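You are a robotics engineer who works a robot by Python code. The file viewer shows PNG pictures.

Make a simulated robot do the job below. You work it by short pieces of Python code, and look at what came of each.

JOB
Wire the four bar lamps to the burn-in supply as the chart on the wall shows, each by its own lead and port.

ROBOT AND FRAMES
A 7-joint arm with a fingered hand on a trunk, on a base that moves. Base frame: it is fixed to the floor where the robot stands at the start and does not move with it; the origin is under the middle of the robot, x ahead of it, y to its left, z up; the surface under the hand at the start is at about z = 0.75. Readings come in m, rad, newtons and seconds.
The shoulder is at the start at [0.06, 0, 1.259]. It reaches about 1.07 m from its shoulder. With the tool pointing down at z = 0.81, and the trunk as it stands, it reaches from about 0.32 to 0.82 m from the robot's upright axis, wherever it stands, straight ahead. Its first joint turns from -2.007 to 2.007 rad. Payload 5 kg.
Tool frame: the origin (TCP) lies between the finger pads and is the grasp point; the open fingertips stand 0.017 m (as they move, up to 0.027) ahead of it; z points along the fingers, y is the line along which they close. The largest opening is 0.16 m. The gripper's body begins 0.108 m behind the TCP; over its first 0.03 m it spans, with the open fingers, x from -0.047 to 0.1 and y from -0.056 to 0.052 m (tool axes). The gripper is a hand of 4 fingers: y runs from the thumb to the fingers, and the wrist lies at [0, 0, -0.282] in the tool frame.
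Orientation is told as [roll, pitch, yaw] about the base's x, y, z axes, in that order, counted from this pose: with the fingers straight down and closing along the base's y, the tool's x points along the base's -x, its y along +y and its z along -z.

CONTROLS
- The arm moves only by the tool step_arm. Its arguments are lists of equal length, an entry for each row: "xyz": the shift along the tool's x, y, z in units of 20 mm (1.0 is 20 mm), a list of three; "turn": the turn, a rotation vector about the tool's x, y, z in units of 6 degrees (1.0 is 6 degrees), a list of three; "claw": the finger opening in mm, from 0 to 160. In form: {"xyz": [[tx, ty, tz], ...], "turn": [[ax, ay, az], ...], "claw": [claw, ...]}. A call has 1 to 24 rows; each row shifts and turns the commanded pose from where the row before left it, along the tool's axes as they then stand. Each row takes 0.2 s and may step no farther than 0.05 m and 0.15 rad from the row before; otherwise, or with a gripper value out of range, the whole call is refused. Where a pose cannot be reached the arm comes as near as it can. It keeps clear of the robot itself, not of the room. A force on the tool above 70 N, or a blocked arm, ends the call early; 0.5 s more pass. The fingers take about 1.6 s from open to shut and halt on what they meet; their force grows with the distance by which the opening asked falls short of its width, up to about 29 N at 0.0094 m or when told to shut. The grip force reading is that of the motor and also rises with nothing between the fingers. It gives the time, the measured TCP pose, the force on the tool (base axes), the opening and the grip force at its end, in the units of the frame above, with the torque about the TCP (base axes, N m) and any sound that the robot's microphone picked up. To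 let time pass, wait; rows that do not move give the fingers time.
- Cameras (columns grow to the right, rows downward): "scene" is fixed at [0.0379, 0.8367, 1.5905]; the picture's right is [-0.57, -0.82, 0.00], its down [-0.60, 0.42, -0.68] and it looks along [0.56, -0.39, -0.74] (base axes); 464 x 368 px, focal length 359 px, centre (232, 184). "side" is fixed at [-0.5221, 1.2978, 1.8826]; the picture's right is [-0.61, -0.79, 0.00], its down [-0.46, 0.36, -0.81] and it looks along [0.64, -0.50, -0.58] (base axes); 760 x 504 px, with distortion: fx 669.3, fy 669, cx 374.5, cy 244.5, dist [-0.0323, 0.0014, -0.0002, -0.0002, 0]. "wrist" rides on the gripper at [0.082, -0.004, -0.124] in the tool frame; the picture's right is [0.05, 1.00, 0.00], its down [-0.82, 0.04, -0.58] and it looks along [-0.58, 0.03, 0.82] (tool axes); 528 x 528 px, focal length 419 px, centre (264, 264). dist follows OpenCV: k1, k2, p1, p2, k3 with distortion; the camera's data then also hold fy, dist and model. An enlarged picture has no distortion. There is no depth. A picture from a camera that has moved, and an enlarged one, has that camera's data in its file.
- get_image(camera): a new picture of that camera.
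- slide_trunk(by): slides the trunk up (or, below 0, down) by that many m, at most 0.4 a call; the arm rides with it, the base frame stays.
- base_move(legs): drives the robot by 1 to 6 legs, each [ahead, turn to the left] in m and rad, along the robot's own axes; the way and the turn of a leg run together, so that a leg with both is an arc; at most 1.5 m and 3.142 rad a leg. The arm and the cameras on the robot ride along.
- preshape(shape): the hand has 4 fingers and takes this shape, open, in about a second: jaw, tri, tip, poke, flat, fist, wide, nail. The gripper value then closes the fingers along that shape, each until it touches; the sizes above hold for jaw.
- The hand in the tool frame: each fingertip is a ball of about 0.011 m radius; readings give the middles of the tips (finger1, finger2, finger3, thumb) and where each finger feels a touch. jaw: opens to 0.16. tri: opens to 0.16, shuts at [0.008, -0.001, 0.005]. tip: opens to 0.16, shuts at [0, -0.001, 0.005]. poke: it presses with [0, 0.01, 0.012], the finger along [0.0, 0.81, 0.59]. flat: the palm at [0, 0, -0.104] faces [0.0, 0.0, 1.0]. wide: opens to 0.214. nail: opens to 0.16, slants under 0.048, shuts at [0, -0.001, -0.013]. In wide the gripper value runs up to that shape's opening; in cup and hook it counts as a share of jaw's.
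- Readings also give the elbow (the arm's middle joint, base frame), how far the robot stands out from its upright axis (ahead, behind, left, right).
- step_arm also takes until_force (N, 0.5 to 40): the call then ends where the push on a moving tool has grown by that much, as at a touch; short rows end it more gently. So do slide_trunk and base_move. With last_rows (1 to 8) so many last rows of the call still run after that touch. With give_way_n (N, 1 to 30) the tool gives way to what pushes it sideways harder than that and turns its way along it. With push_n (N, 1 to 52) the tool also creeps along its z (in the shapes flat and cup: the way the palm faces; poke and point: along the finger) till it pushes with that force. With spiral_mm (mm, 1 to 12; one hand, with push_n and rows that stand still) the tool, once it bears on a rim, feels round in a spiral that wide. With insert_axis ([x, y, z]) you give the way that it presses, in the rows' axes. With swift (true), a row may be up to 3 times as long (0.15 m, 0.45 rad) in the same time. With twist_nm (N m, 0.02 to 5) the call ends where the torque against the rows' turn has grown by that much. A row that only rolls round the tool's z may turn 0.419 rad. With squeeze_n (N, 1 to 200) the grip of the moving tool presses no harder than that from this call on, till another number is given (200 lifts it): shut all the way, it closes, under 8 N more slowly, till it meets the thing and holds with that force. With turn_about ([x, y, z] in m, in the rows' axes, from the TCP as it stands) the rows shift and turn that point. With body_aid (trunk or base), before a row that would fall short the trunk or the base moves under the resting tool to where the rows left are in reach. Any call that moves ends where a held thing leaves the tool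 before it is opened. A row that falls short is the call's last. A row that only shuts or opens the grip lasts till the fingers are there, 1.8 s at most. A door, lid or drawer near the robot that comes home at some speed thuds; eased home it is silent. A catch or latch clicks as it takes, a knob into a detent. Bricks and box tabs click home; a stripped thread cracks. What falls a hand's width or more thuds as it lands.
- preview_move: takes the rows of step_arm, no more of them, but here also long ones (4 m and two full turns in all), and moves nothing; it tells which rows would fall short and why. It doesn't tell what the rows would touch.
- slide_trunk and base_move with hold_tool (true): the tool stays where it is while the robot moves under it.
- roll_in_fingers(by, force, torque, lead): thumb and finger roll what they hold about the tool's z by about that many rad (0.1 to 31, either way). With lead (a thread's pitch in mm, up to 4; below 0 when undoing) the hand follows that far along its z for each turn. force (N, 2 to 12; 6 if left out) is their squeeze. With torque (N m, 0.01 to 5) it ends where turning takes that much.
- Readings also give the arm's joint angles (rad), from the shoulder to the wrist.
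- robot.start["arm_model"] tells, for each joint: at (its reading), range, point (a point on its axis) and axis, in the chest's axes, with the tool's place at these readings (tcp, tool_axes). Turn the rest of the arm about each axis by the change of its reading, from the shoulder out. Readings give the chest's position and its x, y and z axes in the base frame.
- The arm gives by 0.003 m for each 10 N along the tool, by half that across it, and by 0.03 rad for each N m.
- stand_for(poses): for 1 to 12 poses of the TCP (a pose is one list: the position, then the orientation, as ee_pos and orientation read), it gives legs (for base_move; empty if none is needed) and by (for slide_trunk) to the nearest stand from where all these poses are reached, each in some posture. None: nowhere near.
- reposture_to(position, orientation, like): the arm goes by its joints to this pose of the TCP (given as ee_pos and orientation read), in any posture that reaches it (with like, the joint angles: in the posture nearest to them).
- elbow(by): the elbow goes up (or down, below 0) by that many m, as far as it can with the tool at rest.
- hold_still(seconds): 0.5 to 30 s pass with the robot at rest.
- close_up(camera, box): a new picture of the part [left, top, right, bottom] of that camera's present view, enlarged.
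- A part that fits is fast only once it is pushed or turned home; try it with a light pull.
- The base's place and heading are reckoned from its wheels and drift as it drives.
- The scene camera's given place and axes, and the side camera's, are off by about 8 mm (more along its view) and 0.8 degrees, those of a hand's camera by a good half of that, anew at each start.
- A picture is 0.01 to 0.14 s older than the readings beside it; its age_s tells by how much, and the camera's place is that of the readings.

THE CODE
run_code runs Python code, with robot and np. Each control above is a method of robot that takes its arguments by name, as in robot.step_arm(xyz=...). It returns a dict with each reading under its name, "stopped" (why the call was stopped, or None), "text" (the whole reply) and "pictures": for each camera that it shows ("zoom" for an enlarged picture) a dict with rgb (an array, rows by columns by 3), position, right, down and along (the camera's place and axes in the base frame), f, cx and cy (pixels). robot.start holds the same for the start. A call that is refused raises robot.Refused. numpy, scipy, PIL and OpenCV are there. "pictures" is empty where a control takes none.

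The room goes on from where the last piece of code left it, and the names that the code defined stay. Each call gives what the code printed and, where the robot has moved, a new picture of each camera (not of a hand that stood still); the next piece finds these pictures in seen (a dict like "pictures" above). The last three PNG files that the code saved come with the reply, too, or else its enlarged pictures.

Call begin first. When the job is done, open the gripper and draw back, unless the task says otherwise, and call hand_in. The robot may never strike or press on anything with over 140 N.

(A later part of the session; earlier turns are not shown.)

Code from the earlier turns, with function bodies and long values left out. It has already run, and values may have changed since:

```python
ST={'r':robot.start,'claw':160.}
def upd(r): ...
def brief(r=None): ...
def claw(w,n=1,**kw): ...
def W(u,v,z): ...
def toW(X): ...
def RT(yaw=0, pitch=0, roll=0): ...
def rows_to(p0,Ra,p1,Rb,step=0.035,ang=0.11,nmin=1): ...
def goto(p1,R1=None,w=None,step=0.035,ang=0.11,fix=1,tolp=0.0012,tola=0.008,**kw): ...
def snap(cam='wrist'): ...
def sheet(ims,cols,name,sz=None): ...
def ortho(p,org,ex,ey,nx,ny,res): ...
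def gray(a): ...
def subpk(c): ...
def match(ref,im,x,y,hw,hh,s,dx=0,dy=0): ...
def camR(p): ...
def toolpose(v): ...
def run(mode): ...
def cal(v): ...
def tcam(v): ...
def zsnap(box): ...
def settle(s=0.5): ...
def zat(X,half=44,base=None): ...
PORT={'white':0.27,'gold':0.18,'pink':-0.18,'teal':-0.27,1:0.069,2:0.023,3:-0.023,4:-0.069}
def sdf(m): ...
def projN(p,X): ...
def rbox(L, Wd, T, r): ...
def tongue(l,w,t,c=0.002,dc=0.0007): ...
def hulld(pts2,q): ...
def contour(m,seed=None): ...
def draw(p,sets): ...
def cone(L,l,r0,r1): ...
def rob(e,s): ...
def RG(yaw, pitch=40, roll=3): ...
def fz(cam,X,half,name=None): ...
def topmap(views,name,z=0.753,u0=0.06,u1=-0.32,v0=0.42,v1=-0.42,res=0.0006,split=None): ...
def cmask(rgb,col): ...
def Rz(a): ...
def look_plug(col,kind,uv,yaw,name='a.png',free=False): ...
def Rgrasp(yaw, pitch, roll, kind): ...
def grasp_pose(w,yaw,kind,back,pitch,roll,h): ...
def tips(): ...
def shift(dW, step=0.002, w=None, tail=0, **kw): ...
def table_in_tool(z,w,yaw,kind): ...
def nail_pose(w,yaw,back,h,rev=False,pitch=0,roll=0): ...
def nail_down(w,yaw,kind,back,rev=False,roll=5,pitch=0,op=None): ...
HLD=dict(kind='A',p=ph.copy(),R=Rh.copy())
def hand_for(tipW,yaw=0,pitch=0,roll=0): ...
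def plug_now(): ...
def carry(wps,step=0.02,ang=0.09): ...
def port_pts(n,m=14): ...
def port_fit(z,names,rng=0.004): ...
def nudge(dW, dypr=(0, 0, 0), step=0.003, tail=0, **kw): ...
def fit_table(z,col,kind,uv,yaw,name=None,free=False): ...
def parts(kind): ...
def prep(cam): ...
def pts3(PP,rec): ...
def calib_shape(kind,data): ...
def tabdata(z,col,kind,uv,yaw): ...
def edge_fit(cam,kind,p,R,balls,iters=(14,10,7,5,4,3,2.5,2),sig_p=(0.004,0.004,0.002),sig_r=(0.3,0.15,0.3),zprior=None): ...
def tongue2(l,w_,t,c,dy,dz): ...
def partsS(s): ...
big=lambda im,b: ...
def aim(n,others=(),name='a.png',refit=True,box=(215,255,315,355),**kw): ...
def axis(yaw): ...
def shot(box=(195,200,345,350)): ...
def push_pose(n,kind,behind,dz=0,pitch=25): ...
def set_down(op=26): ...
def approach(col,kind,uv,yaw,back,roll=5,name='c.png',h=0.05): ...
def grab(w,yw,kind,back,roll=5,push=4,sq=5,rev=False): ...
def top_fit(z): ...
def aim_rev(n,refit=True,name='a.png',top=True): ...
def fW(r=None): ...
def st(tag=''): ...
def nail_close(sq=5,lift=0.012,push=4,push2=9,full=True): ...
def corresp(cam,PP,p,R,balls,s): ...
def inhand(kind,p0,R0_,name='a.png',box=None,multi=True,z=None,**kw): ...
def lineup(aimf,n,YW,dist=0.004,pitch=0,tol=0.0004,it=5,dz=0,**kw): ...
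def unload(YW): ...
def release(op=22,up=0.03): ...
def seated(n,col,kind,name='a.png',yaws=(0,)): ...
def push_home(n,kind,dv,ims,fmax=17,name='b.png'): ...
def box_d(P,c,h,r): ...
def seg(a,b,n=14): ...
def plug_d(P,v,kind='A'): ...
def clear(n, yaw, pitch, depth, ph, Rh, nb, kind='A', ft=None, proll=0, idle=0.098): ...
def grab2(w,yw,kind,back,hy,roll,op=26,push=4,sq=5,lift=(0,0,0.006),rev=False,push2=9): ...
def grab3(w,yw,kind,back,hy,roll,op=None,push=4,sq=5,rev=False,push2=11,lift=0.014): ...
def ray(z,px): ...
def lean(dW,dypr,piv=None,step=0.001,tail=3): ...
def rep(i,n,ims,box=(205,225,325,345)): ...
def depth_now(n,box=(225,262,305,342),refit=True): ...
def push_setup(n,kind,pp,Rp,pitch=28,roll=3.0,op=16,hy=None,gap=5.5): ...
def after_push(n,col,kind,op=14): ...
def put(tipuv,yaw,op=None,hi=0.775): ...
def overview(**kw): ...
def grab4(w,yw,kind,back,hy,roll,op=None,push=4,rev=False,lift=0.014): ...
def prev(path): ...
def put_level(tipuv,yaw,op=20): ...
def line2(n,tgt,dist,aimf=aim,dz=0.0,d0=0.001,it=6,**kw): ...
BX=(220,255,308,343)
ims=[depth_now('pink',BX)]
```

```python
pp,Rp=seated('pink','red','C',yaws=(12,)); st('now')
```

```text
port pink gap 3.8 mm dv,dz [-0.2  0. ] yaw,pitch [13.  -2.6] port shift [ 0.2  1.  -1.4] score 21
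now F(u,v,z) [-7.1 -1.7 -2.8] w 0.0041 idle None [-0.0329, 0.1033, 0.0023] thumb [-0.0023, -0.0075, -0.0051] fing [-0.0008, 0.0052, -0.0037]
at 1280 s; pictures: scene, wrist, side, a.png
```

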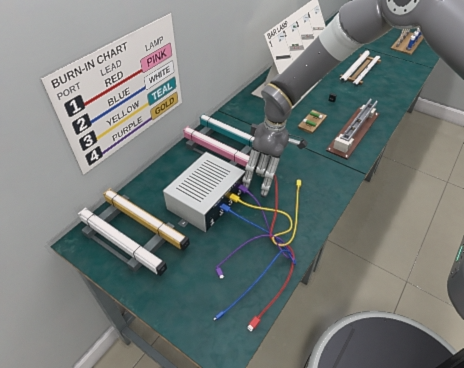

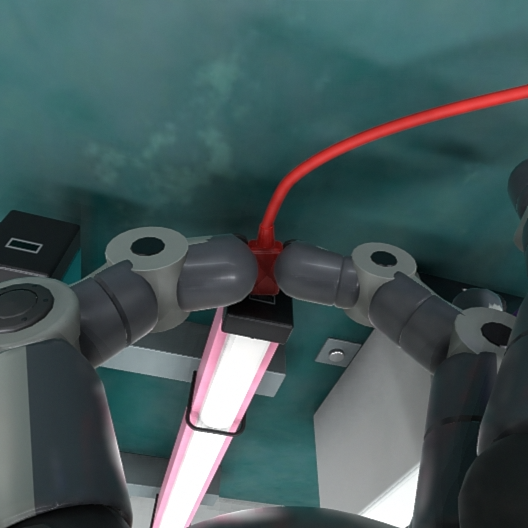

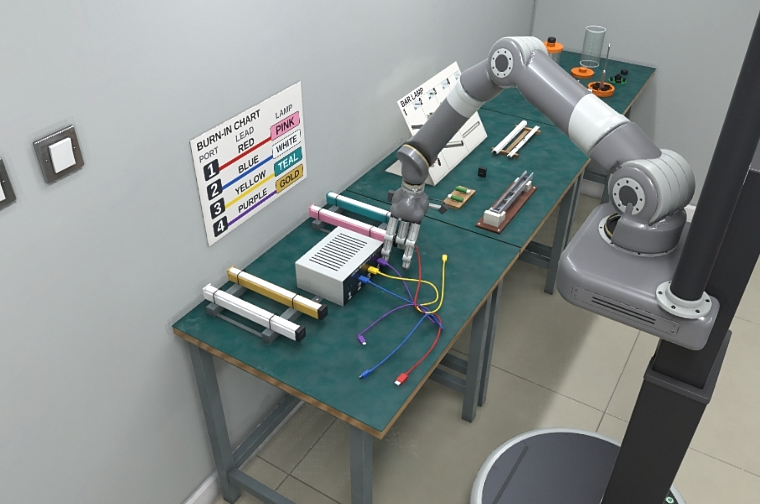

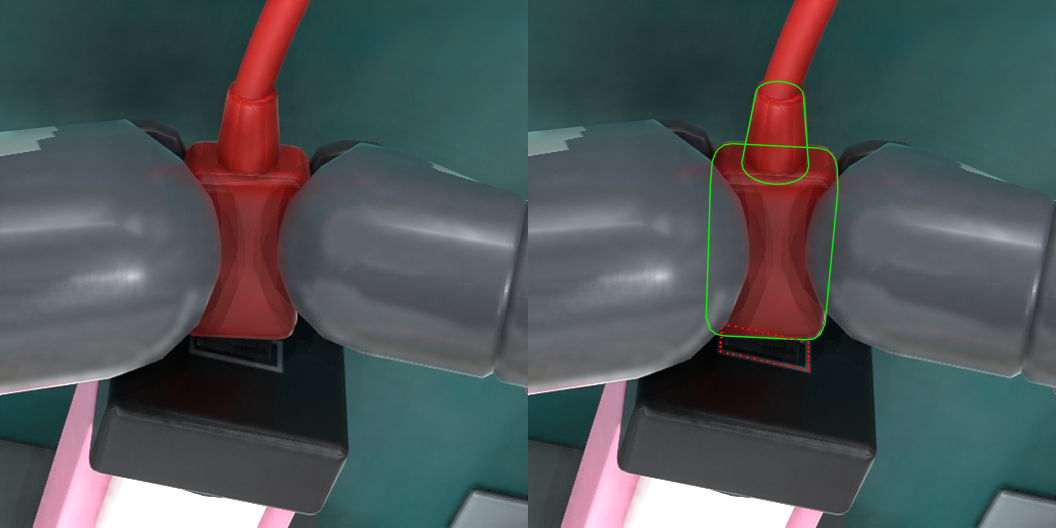

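```python
HLD['p']=np.array([-0.0165,-0.0015,-0.0049])
ims=[]
for i in range(3):
    r=shift([0.0011,0.0,-0.0005 if fW()[2]<-1.5 else 0],0.0006,tail=3); rep(i,'pink',ims,BX)
    if abs(fW()[0])>10: break
sheet(ims,3,'b.png')
pp,Rp=seated('pink','red','C',yaws=(12,)); st('now')
```

```text
0 F(u,v,z) [-9.3 -2.3  0.5] w 0.0042 idle None [-0.0342, 0.1016, 0.0006] thumb [-0.0015, -0.0081, -0.0045] fing [-0.0004, 0.0046, -0.0038]  
   tip [ 2.1  1.1 -0.5] [12.4 -1.6 -0.9] T [0.05, -0.05, 0.06]
1 F(u,v,z) [-12.1  -1.9   1.3] w 0.0042 idle None [-0.0413, 0.0815, -0.0304] thumb [-0.002, -0.0073, -0.0047] fing [-0.0014, 0.0059, -0.0047]  
   tip [2.  0.7 0.4] [12.7 -1.6 -0.9] T [0.06, -0.13, 0.17]
port pink gap 3.5 mm dv,dz [-0.2  0. ] yaw,pitch [13.3 -2.1] port shift [ 0.1  0.7 -0.8] score 20
now F(u,v,z) [-12.2  -2.    1.3] w 0.0042 idle None [-0.0412, 0.0811, -0.0302] thumb [-0.0016, -0.007, -0.0037] fing [-0.0007, 0.0054, -0.0048]
at 1283 s; pictures: scene, wrist, side, b.png, a.png
```

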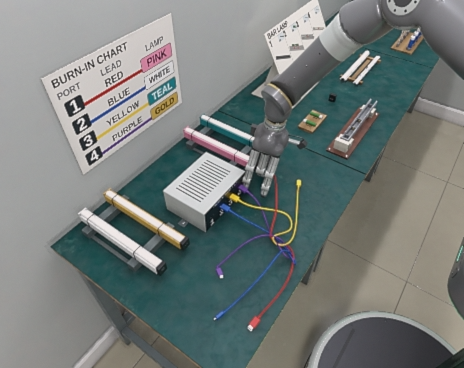

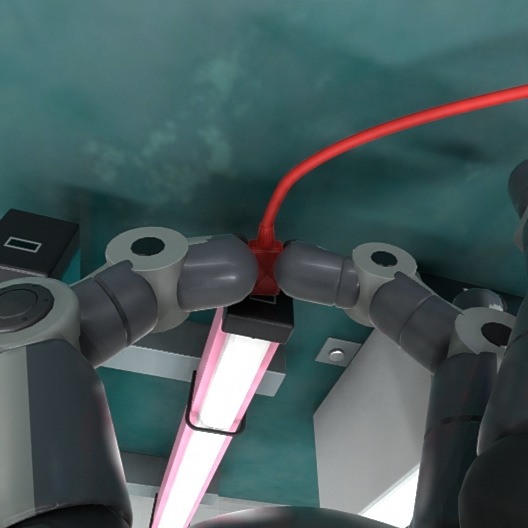

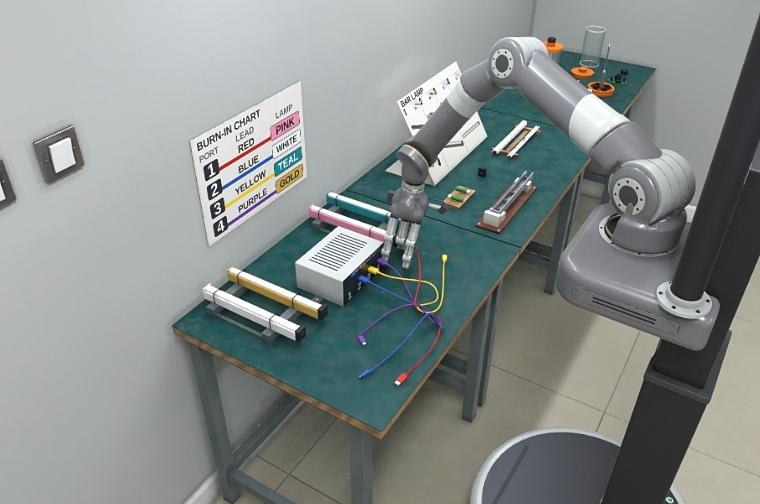

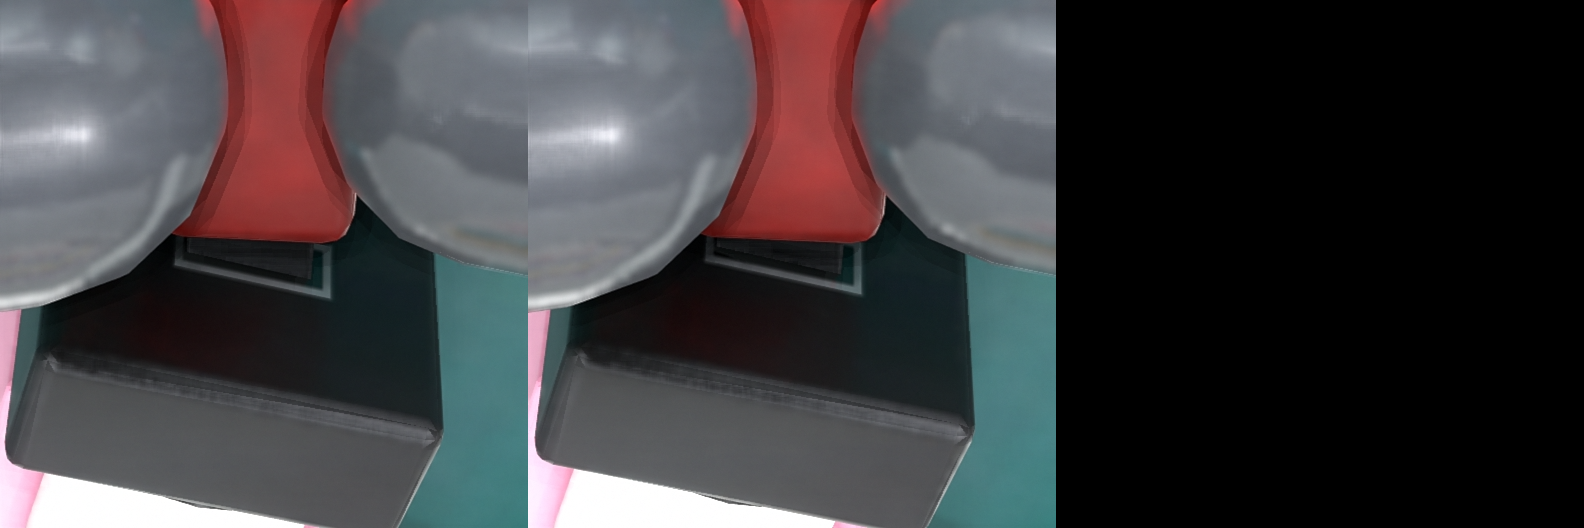

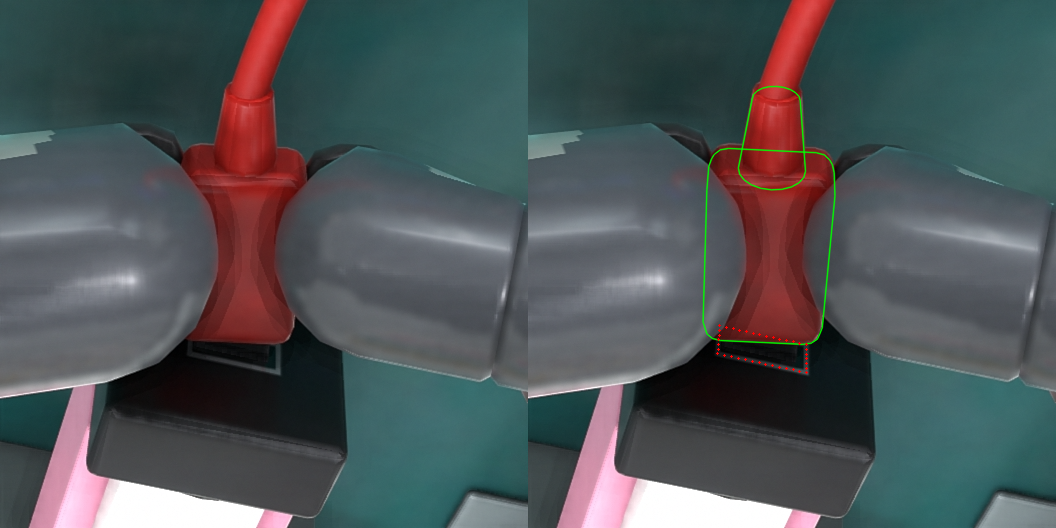

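```python
ims=[]
for i in range(2):
    r=lean([0.0001,0.0009,-0.0001],(0.8,0,0)); rep(i,'pink',ims,BX)
    if abs(fW()[0])>14: break
sheet(ims,3,'b.png')
pp,Rp=seated('pink','red','C',yaws=(12,)); st('now'); print(ST['r'].get('heard'))
```

```text
0 F(u,v,z) [-11.2  -3.5  -0.6] w 0.0041 idle None [-0.0345, 0.1039, 0.001] thumb [-0.0019, -0.0078, -0.0053] fing [-0.001, 0.0051, -0.0043]  
   tip [2.3 0.9 0.7] [13.1 -1.4 -0.8] T [0.04, -0.08, 0.03]
1 F(u,v,z) [-10.5  -3.5   1.4] w 0.0042 idle None [-0.0339, 0.1019, 0.0012] thumb [-0.0021, -0.0082, -0.0048] fing [-0.0018, 0.0056, -0.0035]  
   tip [3.7 1.2 0.8] [13.9 -1.6 -0.8] T [0.04, -0.08, -0.02]
port pink gap 2.2 mm dv,dz [-0.2  0. ] yaw,pitch [14.5 -2.1] port shift [ 0.1  1.1 -0.5] score 16
now F(u,v,z) [-10.3  -4.1   0.9] w 0.0042 idle None [-0.0334, 0.1025, 0.0007] thumb [-0.0014, -0.0087, -0.0048] fing [-0.0007, 0.0052, -0.0032]  
None
at 1285 s; pictures: scene, wrist, side, b.png, a.png
```

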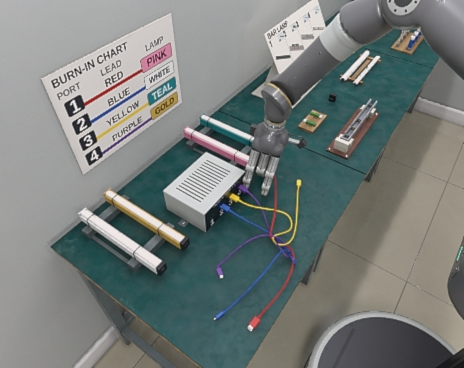

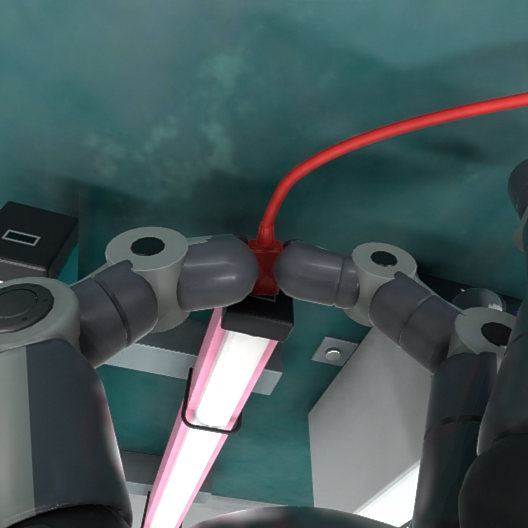

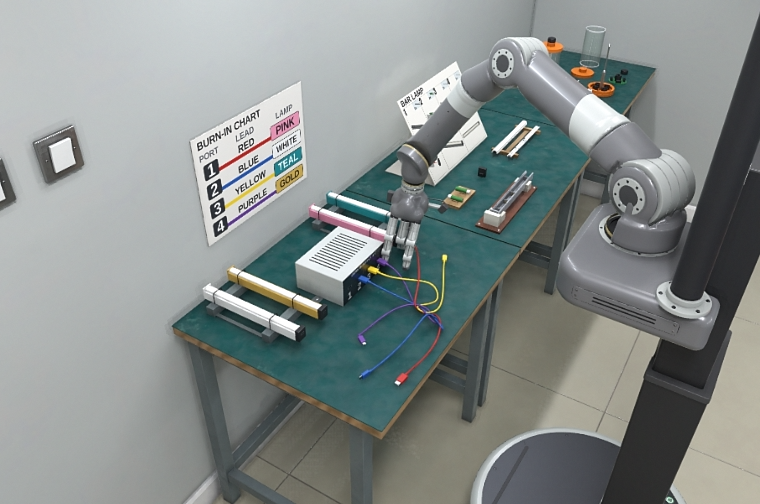

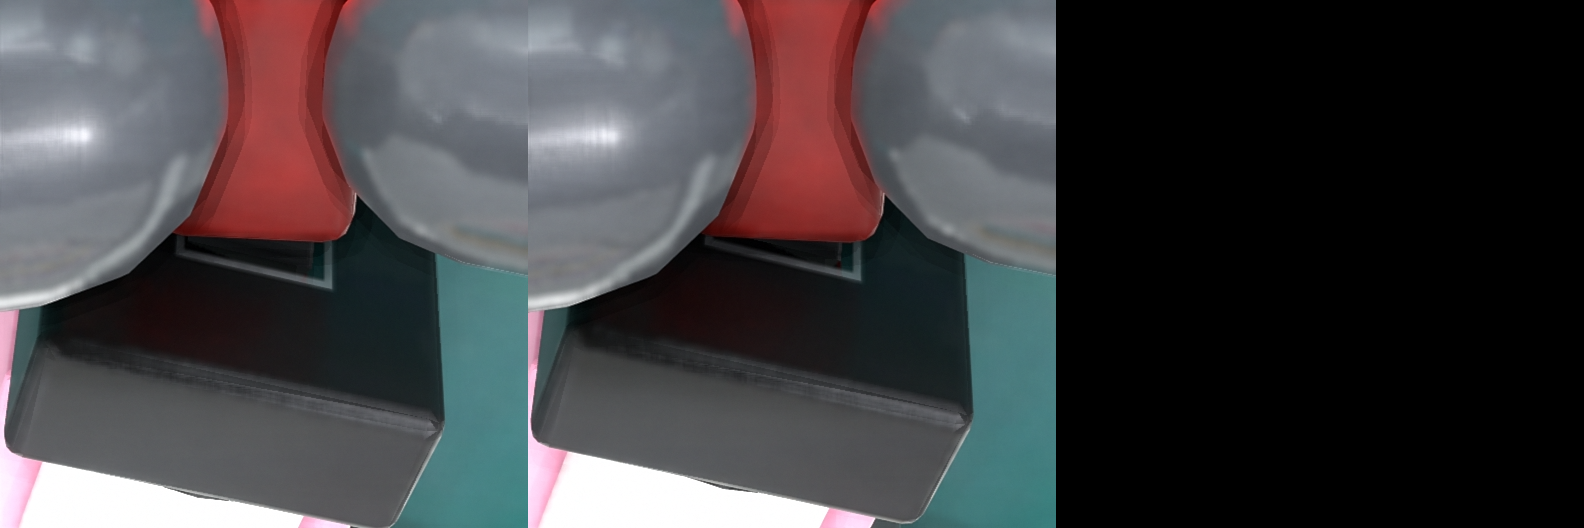

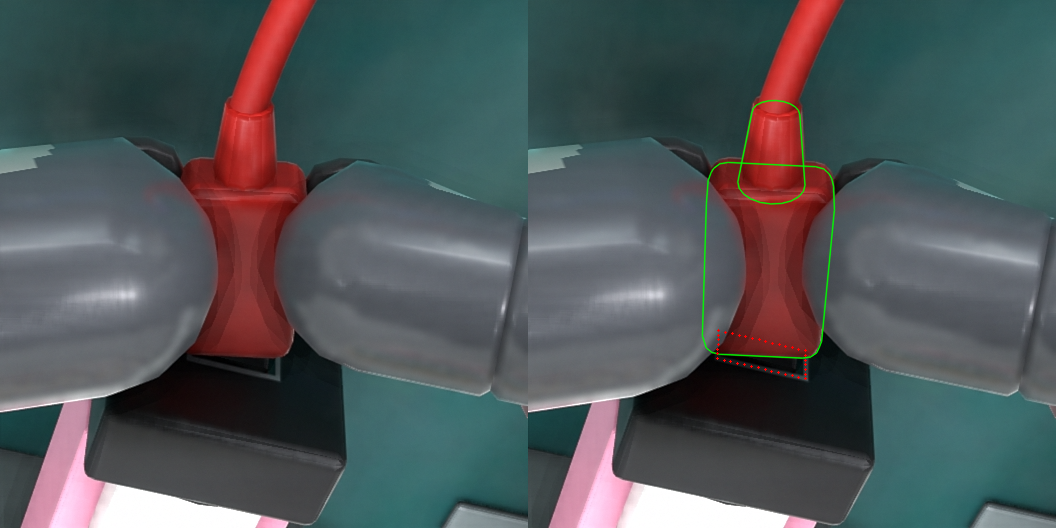

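```python
ims=[]
for i in range(3):
    F=fW()
    if np.linalg.norm(F)<4: break
    r=shift(np.clip(F*0.00025,-0.002,0.002),0.0008,tail=3); rep(i,'pink',ims,BX)
r=claw(9,3); st('open9'); ims.append(shot(BX))
r=claw(13,3); st('open13'); ims.append(shot(BX))
sheet(ims,3,'b.png')
pp,Rp=seated('pink','red','C',yaws=(12,5,-3)); st('now')
```

```text
0 F(u,v,z) [-5.9 -3.3  0.2] w 0.0041 idle None [-0.0347, 0.1033, 0.0009] thumb [-0.0022, -0.0074, -0.0046] fing [-0.0001, 0.005, -0.0039]  
   tip [3.6 1.2 0.9] [13.9 -1.7 -0.8] T [0.0, -0.05, -0.03]
1 F(u,v,z) [-1.2 -2.9  0.7] w 0.0041 idle None [-0.0341, 0.1032, 0.0008] thumb [-0.0032, -0.0084, -0.0051] fing [-0.0007, 0.0054, -0.0045]  
   tip [3.6 1.2 0.9] [13.9 -1.8 -0.8] T [-0.01, -0.06, -0.03]
open9 F(u,v,z) [-0.8 -1.3  1.1] w 0.0095 idle None [-0.0336, 0.1019, 0.0011] thumb None fing [0.0004, 0.0046, -0.0078]  
open13 F(u,v,z) [-0.1 -0.6  0.4] w 0.0129 idle None [-0.0331, 0.1024, 0.0012] thumb None fing None  
port pink gap 2.0 mm dv,dz [-0.2  0. ] yaw,pitch [ 9.4 -2.9] port shift [ 0.1  0.2 -1. ] score 14
now F(u,v,z) [ 0.  -1.2 -0.2] w 0.0139 idle None [-0.0343, 0.103, -0.0003] thumb None fing None
at 1291 s; pictures: scene, wrist, side, b.png, a.png
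```

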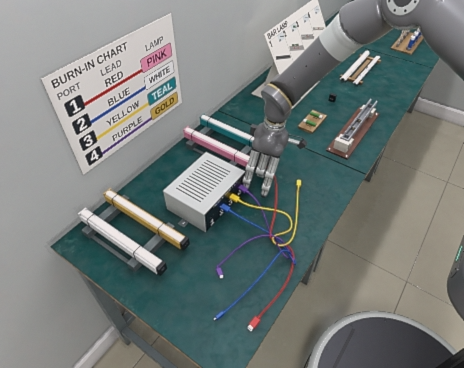

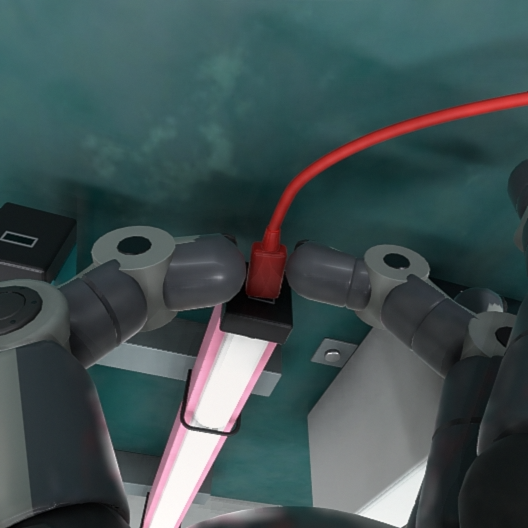

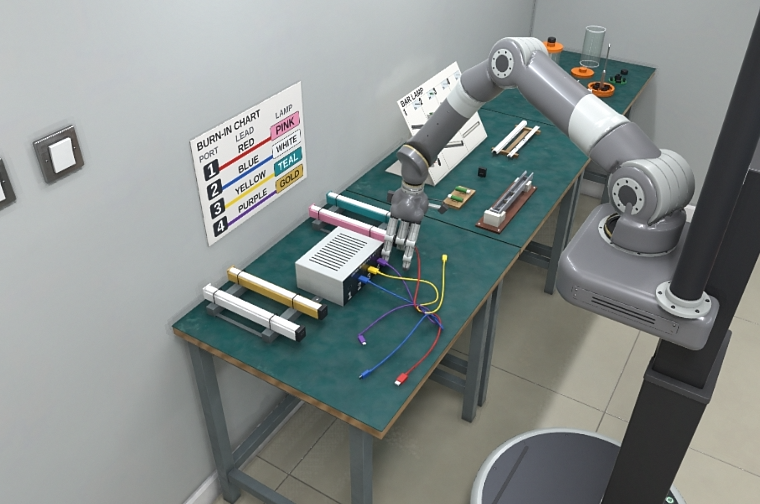

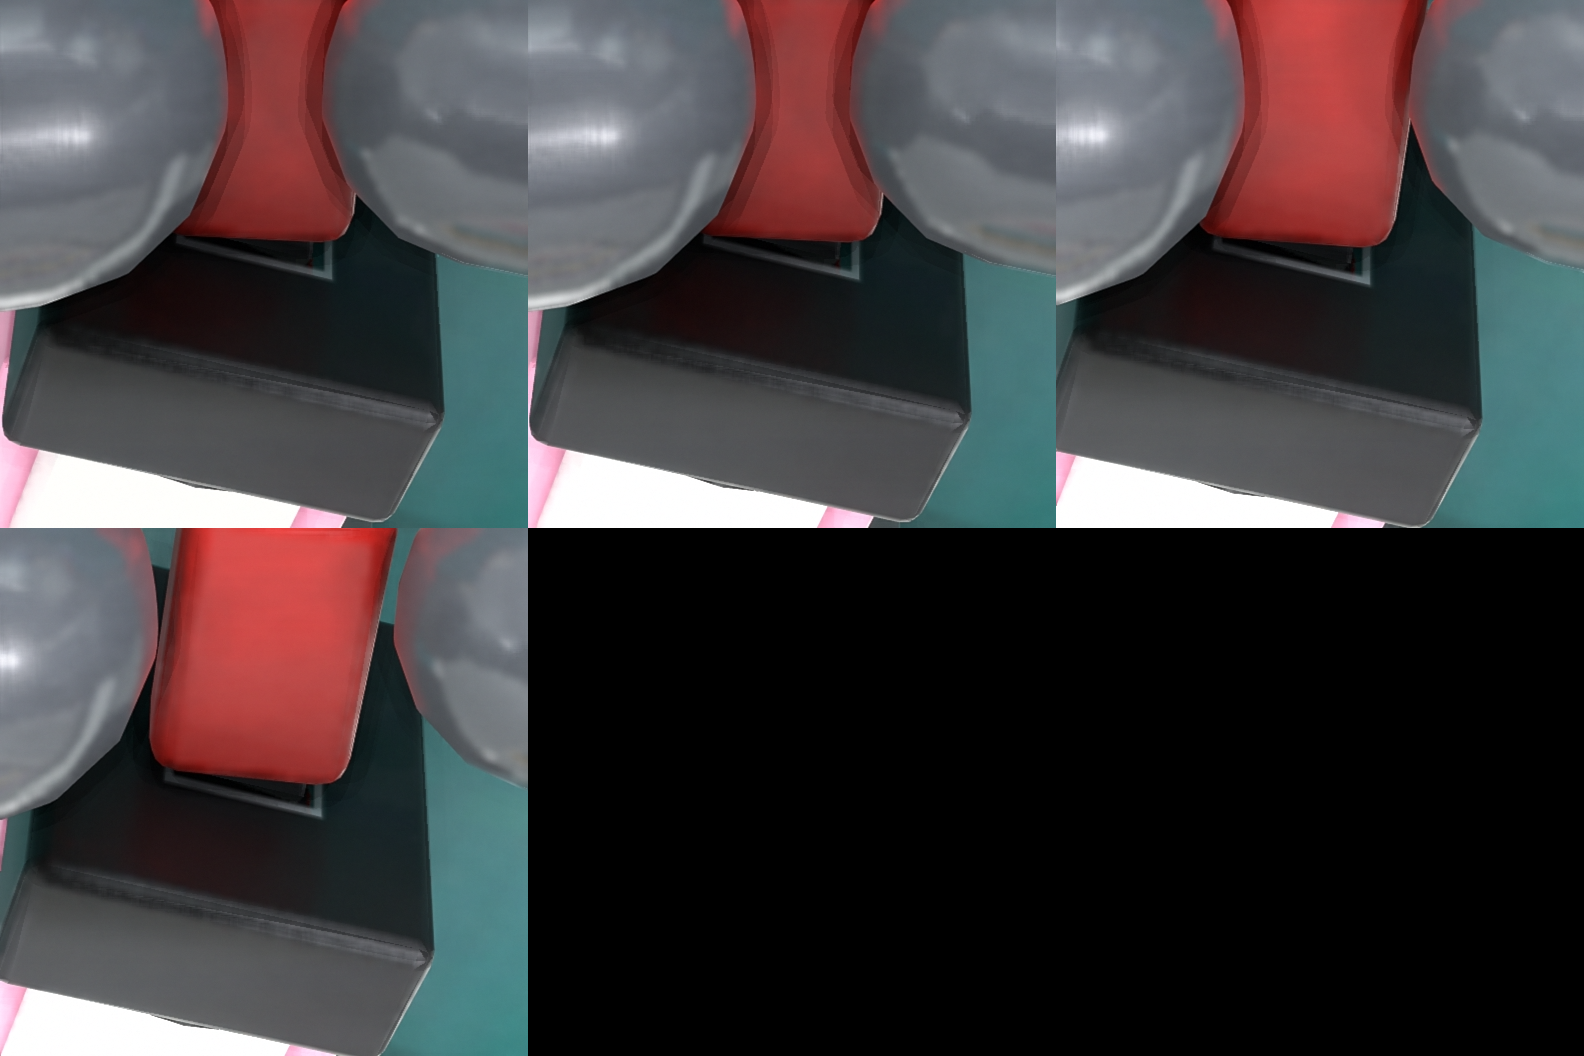

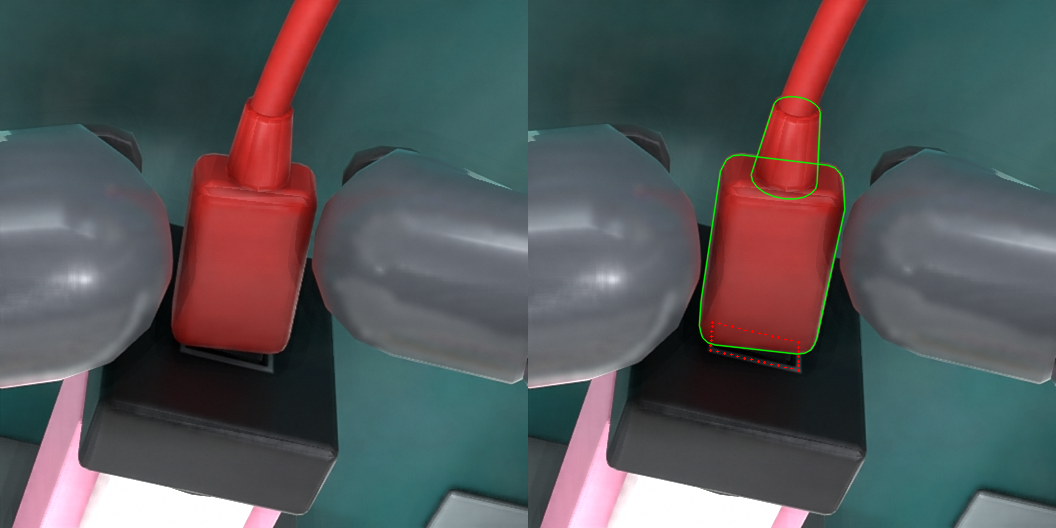

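```python
r=shift([-0.001,0,0.012],0.002,until_force=4); st('up1')
r=shift([-0.004,0,0.03],0.005); st('up2')
r=goto(W(-0.035,PORT['pink'],0.865),RG(0,-3,0),w=50,fix=0); st('look')
pp,Rp=seated('pink','red','C',yaws=(10,3,-4))
```

```text
up1 F(u,v,z) [-1.  -1.5 -2.3] w 0.0139 idle None [-0.0361, 0.1018, 0.0021] thumb None fing None stop 
up2 F(u,v,z) [ 0.8 -0.2  0.5] w 0.0133 idle None None thumb None fing None  
look F(u,v,z) [-0.1  0.   0.7] w 0.0494 idle None None thumb None fing None  
port pink gap 2.0 mm dv,dz [-0.1  0. ] yaw,pitch [ 8.3 -1.2] port shift [0.1 0.6 0.4] score 21
at 1296 s; pictures: scene, wrist, side, a.png
```

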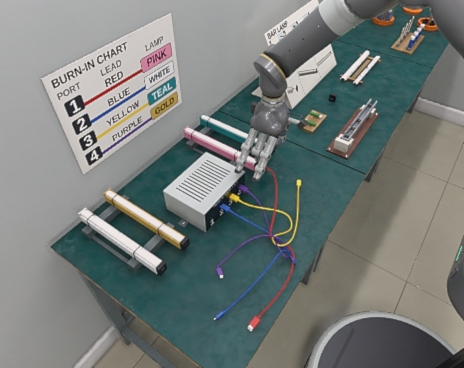

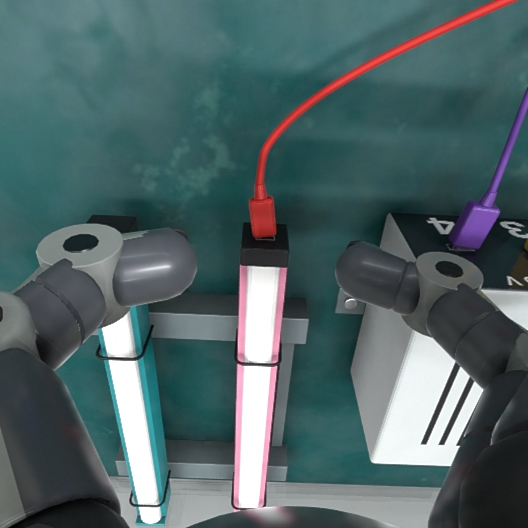

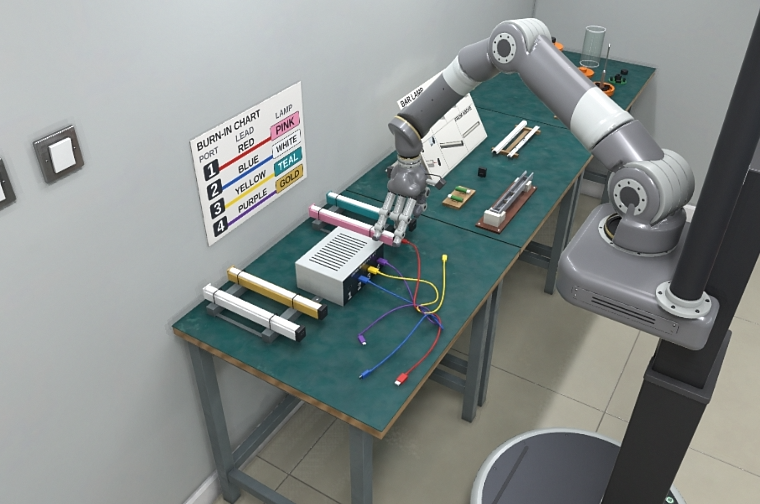

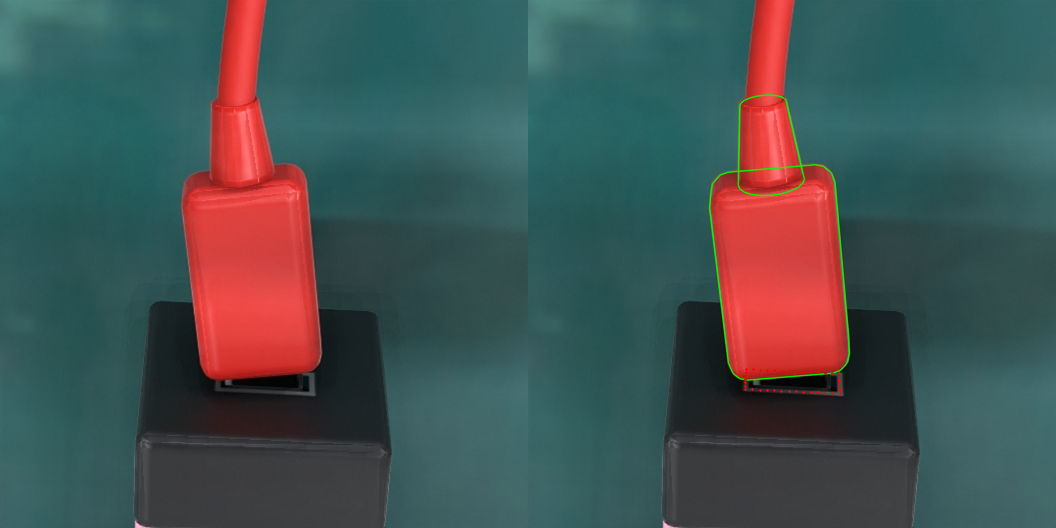

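```python
r=goto(W(-0.075,PORT['pink'],0.875),RG(3,15,4),fix=0)
upd(robot.preshape(shape='tip')); print(ST['r']['opening'] if 'opening' in ST['r'] else ST['r'].keys())
ims,yaw=push_setup('pink','C',pp,Rp,28,8,op=13,hy=5)
sheet(ims,2,'a.png')
```

```text
dict_keys(['stopped', 'text', 'time', 'ee_pos', 'orientation', 'contact_force', 'ft_torque', 'grip_width', 'gripper_force', 'shape', 'fingertips', 'joint angles', 'elbow', 'trunk travel left (down, up)', 'robot x, y, heading', 'stands out', 'chest position', 'chest axes', 'pictures'])
above F(u,v,z) [-0.2  1.1  0. ] w 0.014 idle None None thumb None fing None  
down F(u,v,z) [-0.6  0.7 -0.7] w 0.0135 idle None None thumb None fing None  
[[-0.0839 -0.067   0.8169]
 [-0.0379 -0.1687  0.7978]
 [-0.0309 -0.0646  0.8448]
 [-0.0354 -0.2039  0.7943]]
closed F(u,v,z) [ 0.1  0.4 -0.2] w 0.0057 idle None None thumb None fing None  
touch F(u,v,z) [-0.6  0.3 -0.6] w 0.0049 idle None None thumb None fing None stop
at 1307 s; pictures: scene, wrist, side, a.png
```

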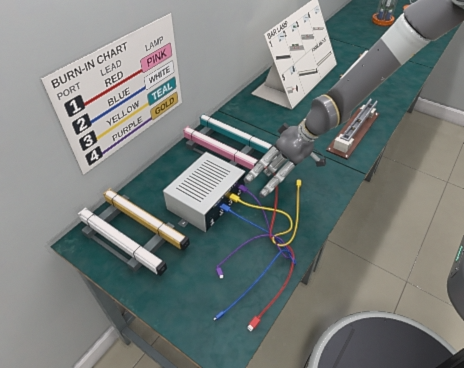

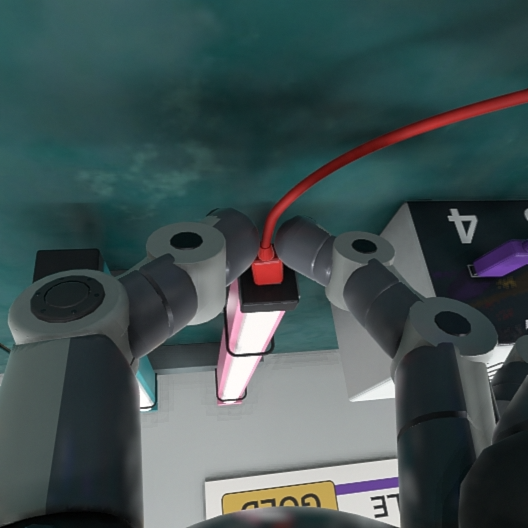

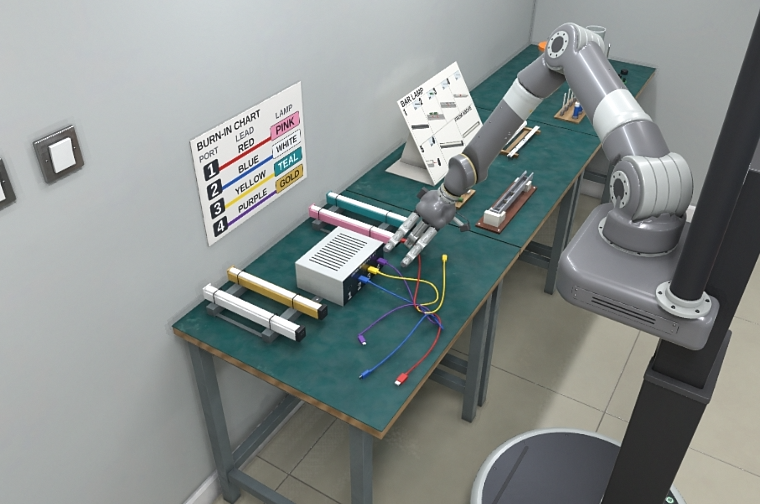

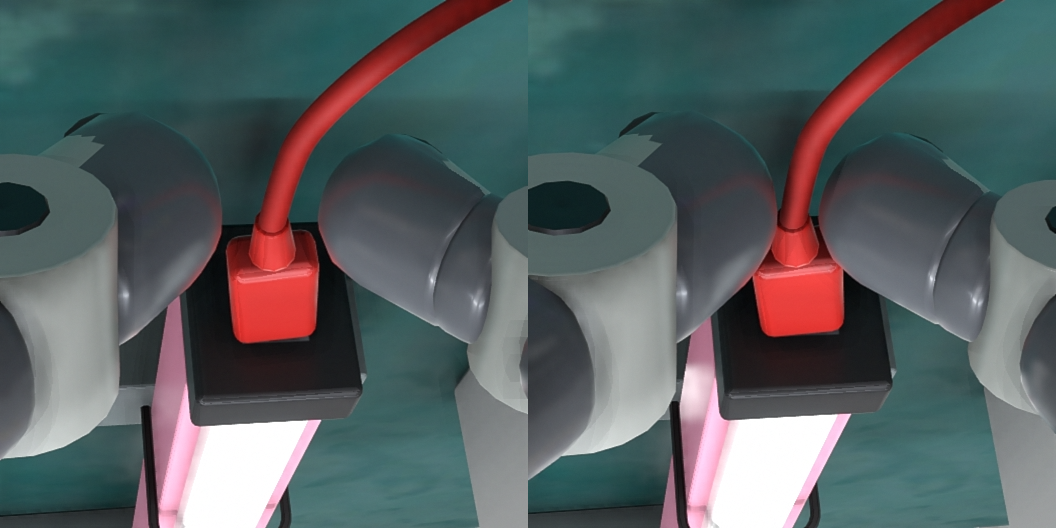

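```python
r=shift(0.006*axis(yaw),0.0007,until_force=3.5); st('touch2'); ims.append(shot((175,170,355,350)))
push_home('pink','C',0.033*np.sin(np.radians(yaw)),ims,fmax=15)
```

```text
touch2 F(u,v,z) [-1.6  0.2  0.6] w 0.0051 idle None None thumb None fing [-0.0056, 0.0065, 0.0082]  
0 F(u,v,z) [-4.  -0.8  0. ] w 0.0068 idle None None thumb [-0.0053, -0.0068, 0.0078] fing [-0.0045, 0.0063, 0.008]  
1 F(u,v,z) [-7.2 -2.1  0.4] w 0.0038 idle None None thumb [-0.004, -0.0069, 0.0084] fing [-0.0039, 0.0059, 0.0082]  
2 F(u,v,z) [-6.   1.   0.4] w 0.0071 idle None None thumb [-0.0018, -0.0056, 0.0059] fing [-0.0044, 0.0086, 0.0081]  snap
3 F(u,v,z) [-7.6  2.7  0.6] w 0.0049 idle None None thumb [-0.0023, -0.0062, 0.0056] fing [-0.004, 0.0076, 0.0084]  
4 F(u,v,z) [-10.5   2.2   0.8] w 0.006 idle None None thumb [-0.0015, -0.0057, 0.0057] fing [-0.0025, 0.0072, 0.0066]  
5 F(u,v,z) [-13.    1.1   1.1] w 0.0053 idle None None thumb [-0.0005, -0.0053, 0.0053] fing [-0.0024, 0.0076, 0.0068]  
6 F(u,v,z) [-15.5   1.3   1.3] w 0.0063 idle None None thumb [-0.0013, -0.0055, 0.0059] fing [-0.0023, 0.0075, 0.0071]  
snapped True
at 1318 s; pictures: scene, wrist, side, b.png
```

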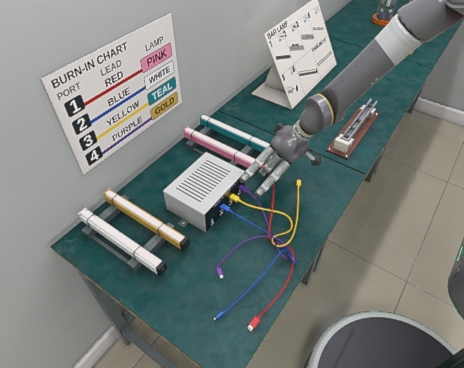

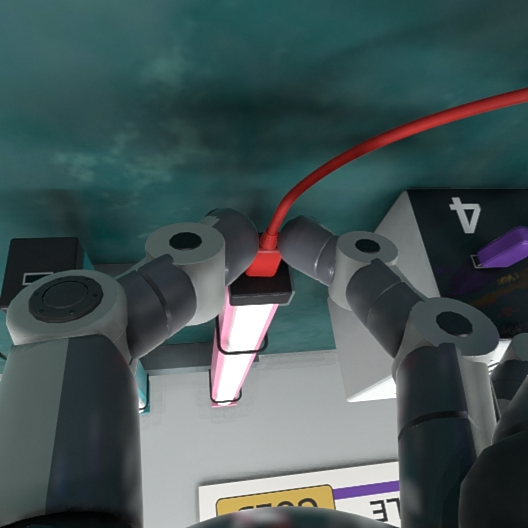

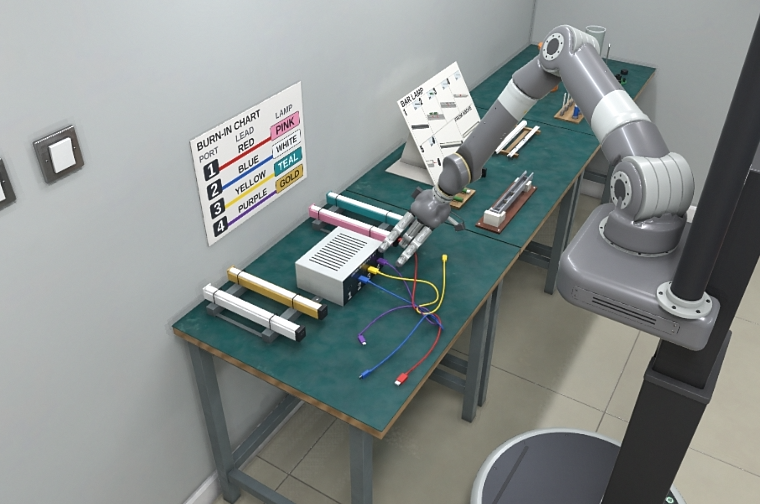

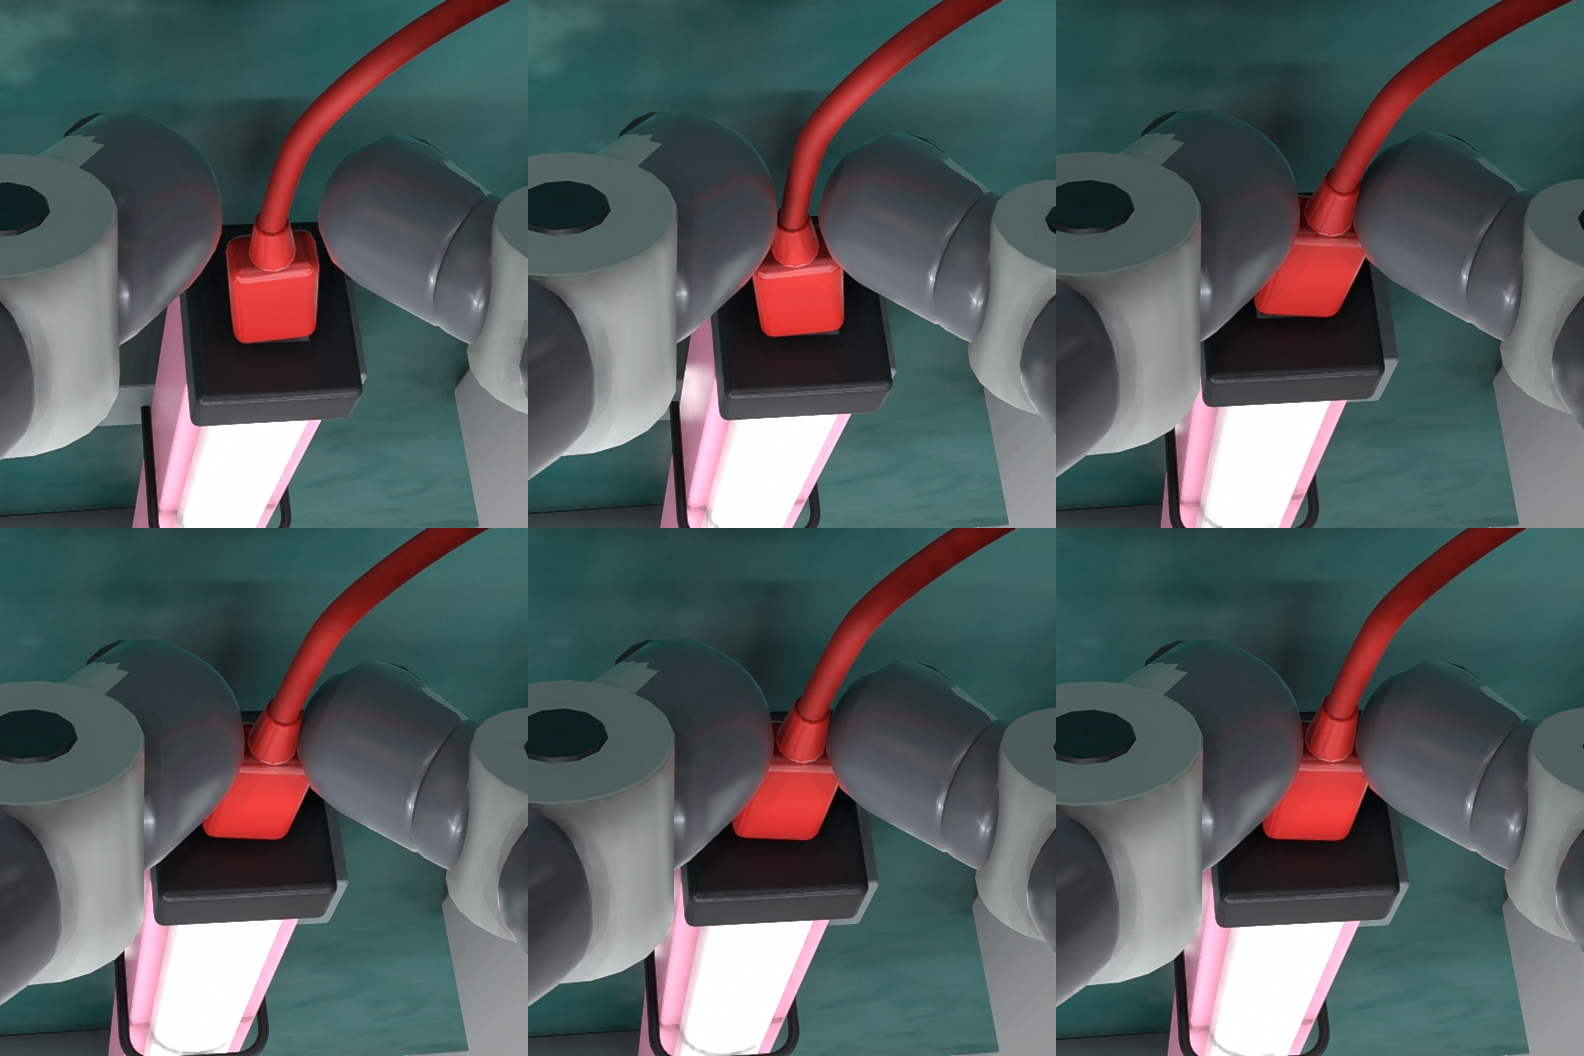

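```python
pp,Rp=after_push('pink','red','C')
import shutil; shutil.copy('a.png','c.png')
r=goto(W(-0.045,PORT[4]+0.005,0.885),RG(0,-3,0),w=70,fix=0)
pp4,Rp4=seated(4,'purple','A',name='b.png',yaws=(0,-8,8))
```

```text
back F(u,v,z) [0.1 1.1 0.2] w 0.0059 idle None None thumb [-0.0014, -0.007, 0.0062] fing [-0.0026, 0.0055, 0.0064]  
up F(u,v,z) [-0.1 -0.7  0.2] w 0.0145 idle None None thumb None fing None  
port pink gap -2.2 mm dv,dz [ 0.2 -0. ] yaw,pitch [ 0.9 -0.7] port shift [ 0.   0.2 -4.1] score 3
port 4 gap 1.7 mm dv,dz [0.5 0. ] yaw,pitch [-7.   1.9] port shift [-0.   1.1 -0. ] score 24
at 1327 s; pictures: scene, wrist, side, a.png, c.png, b.png
```

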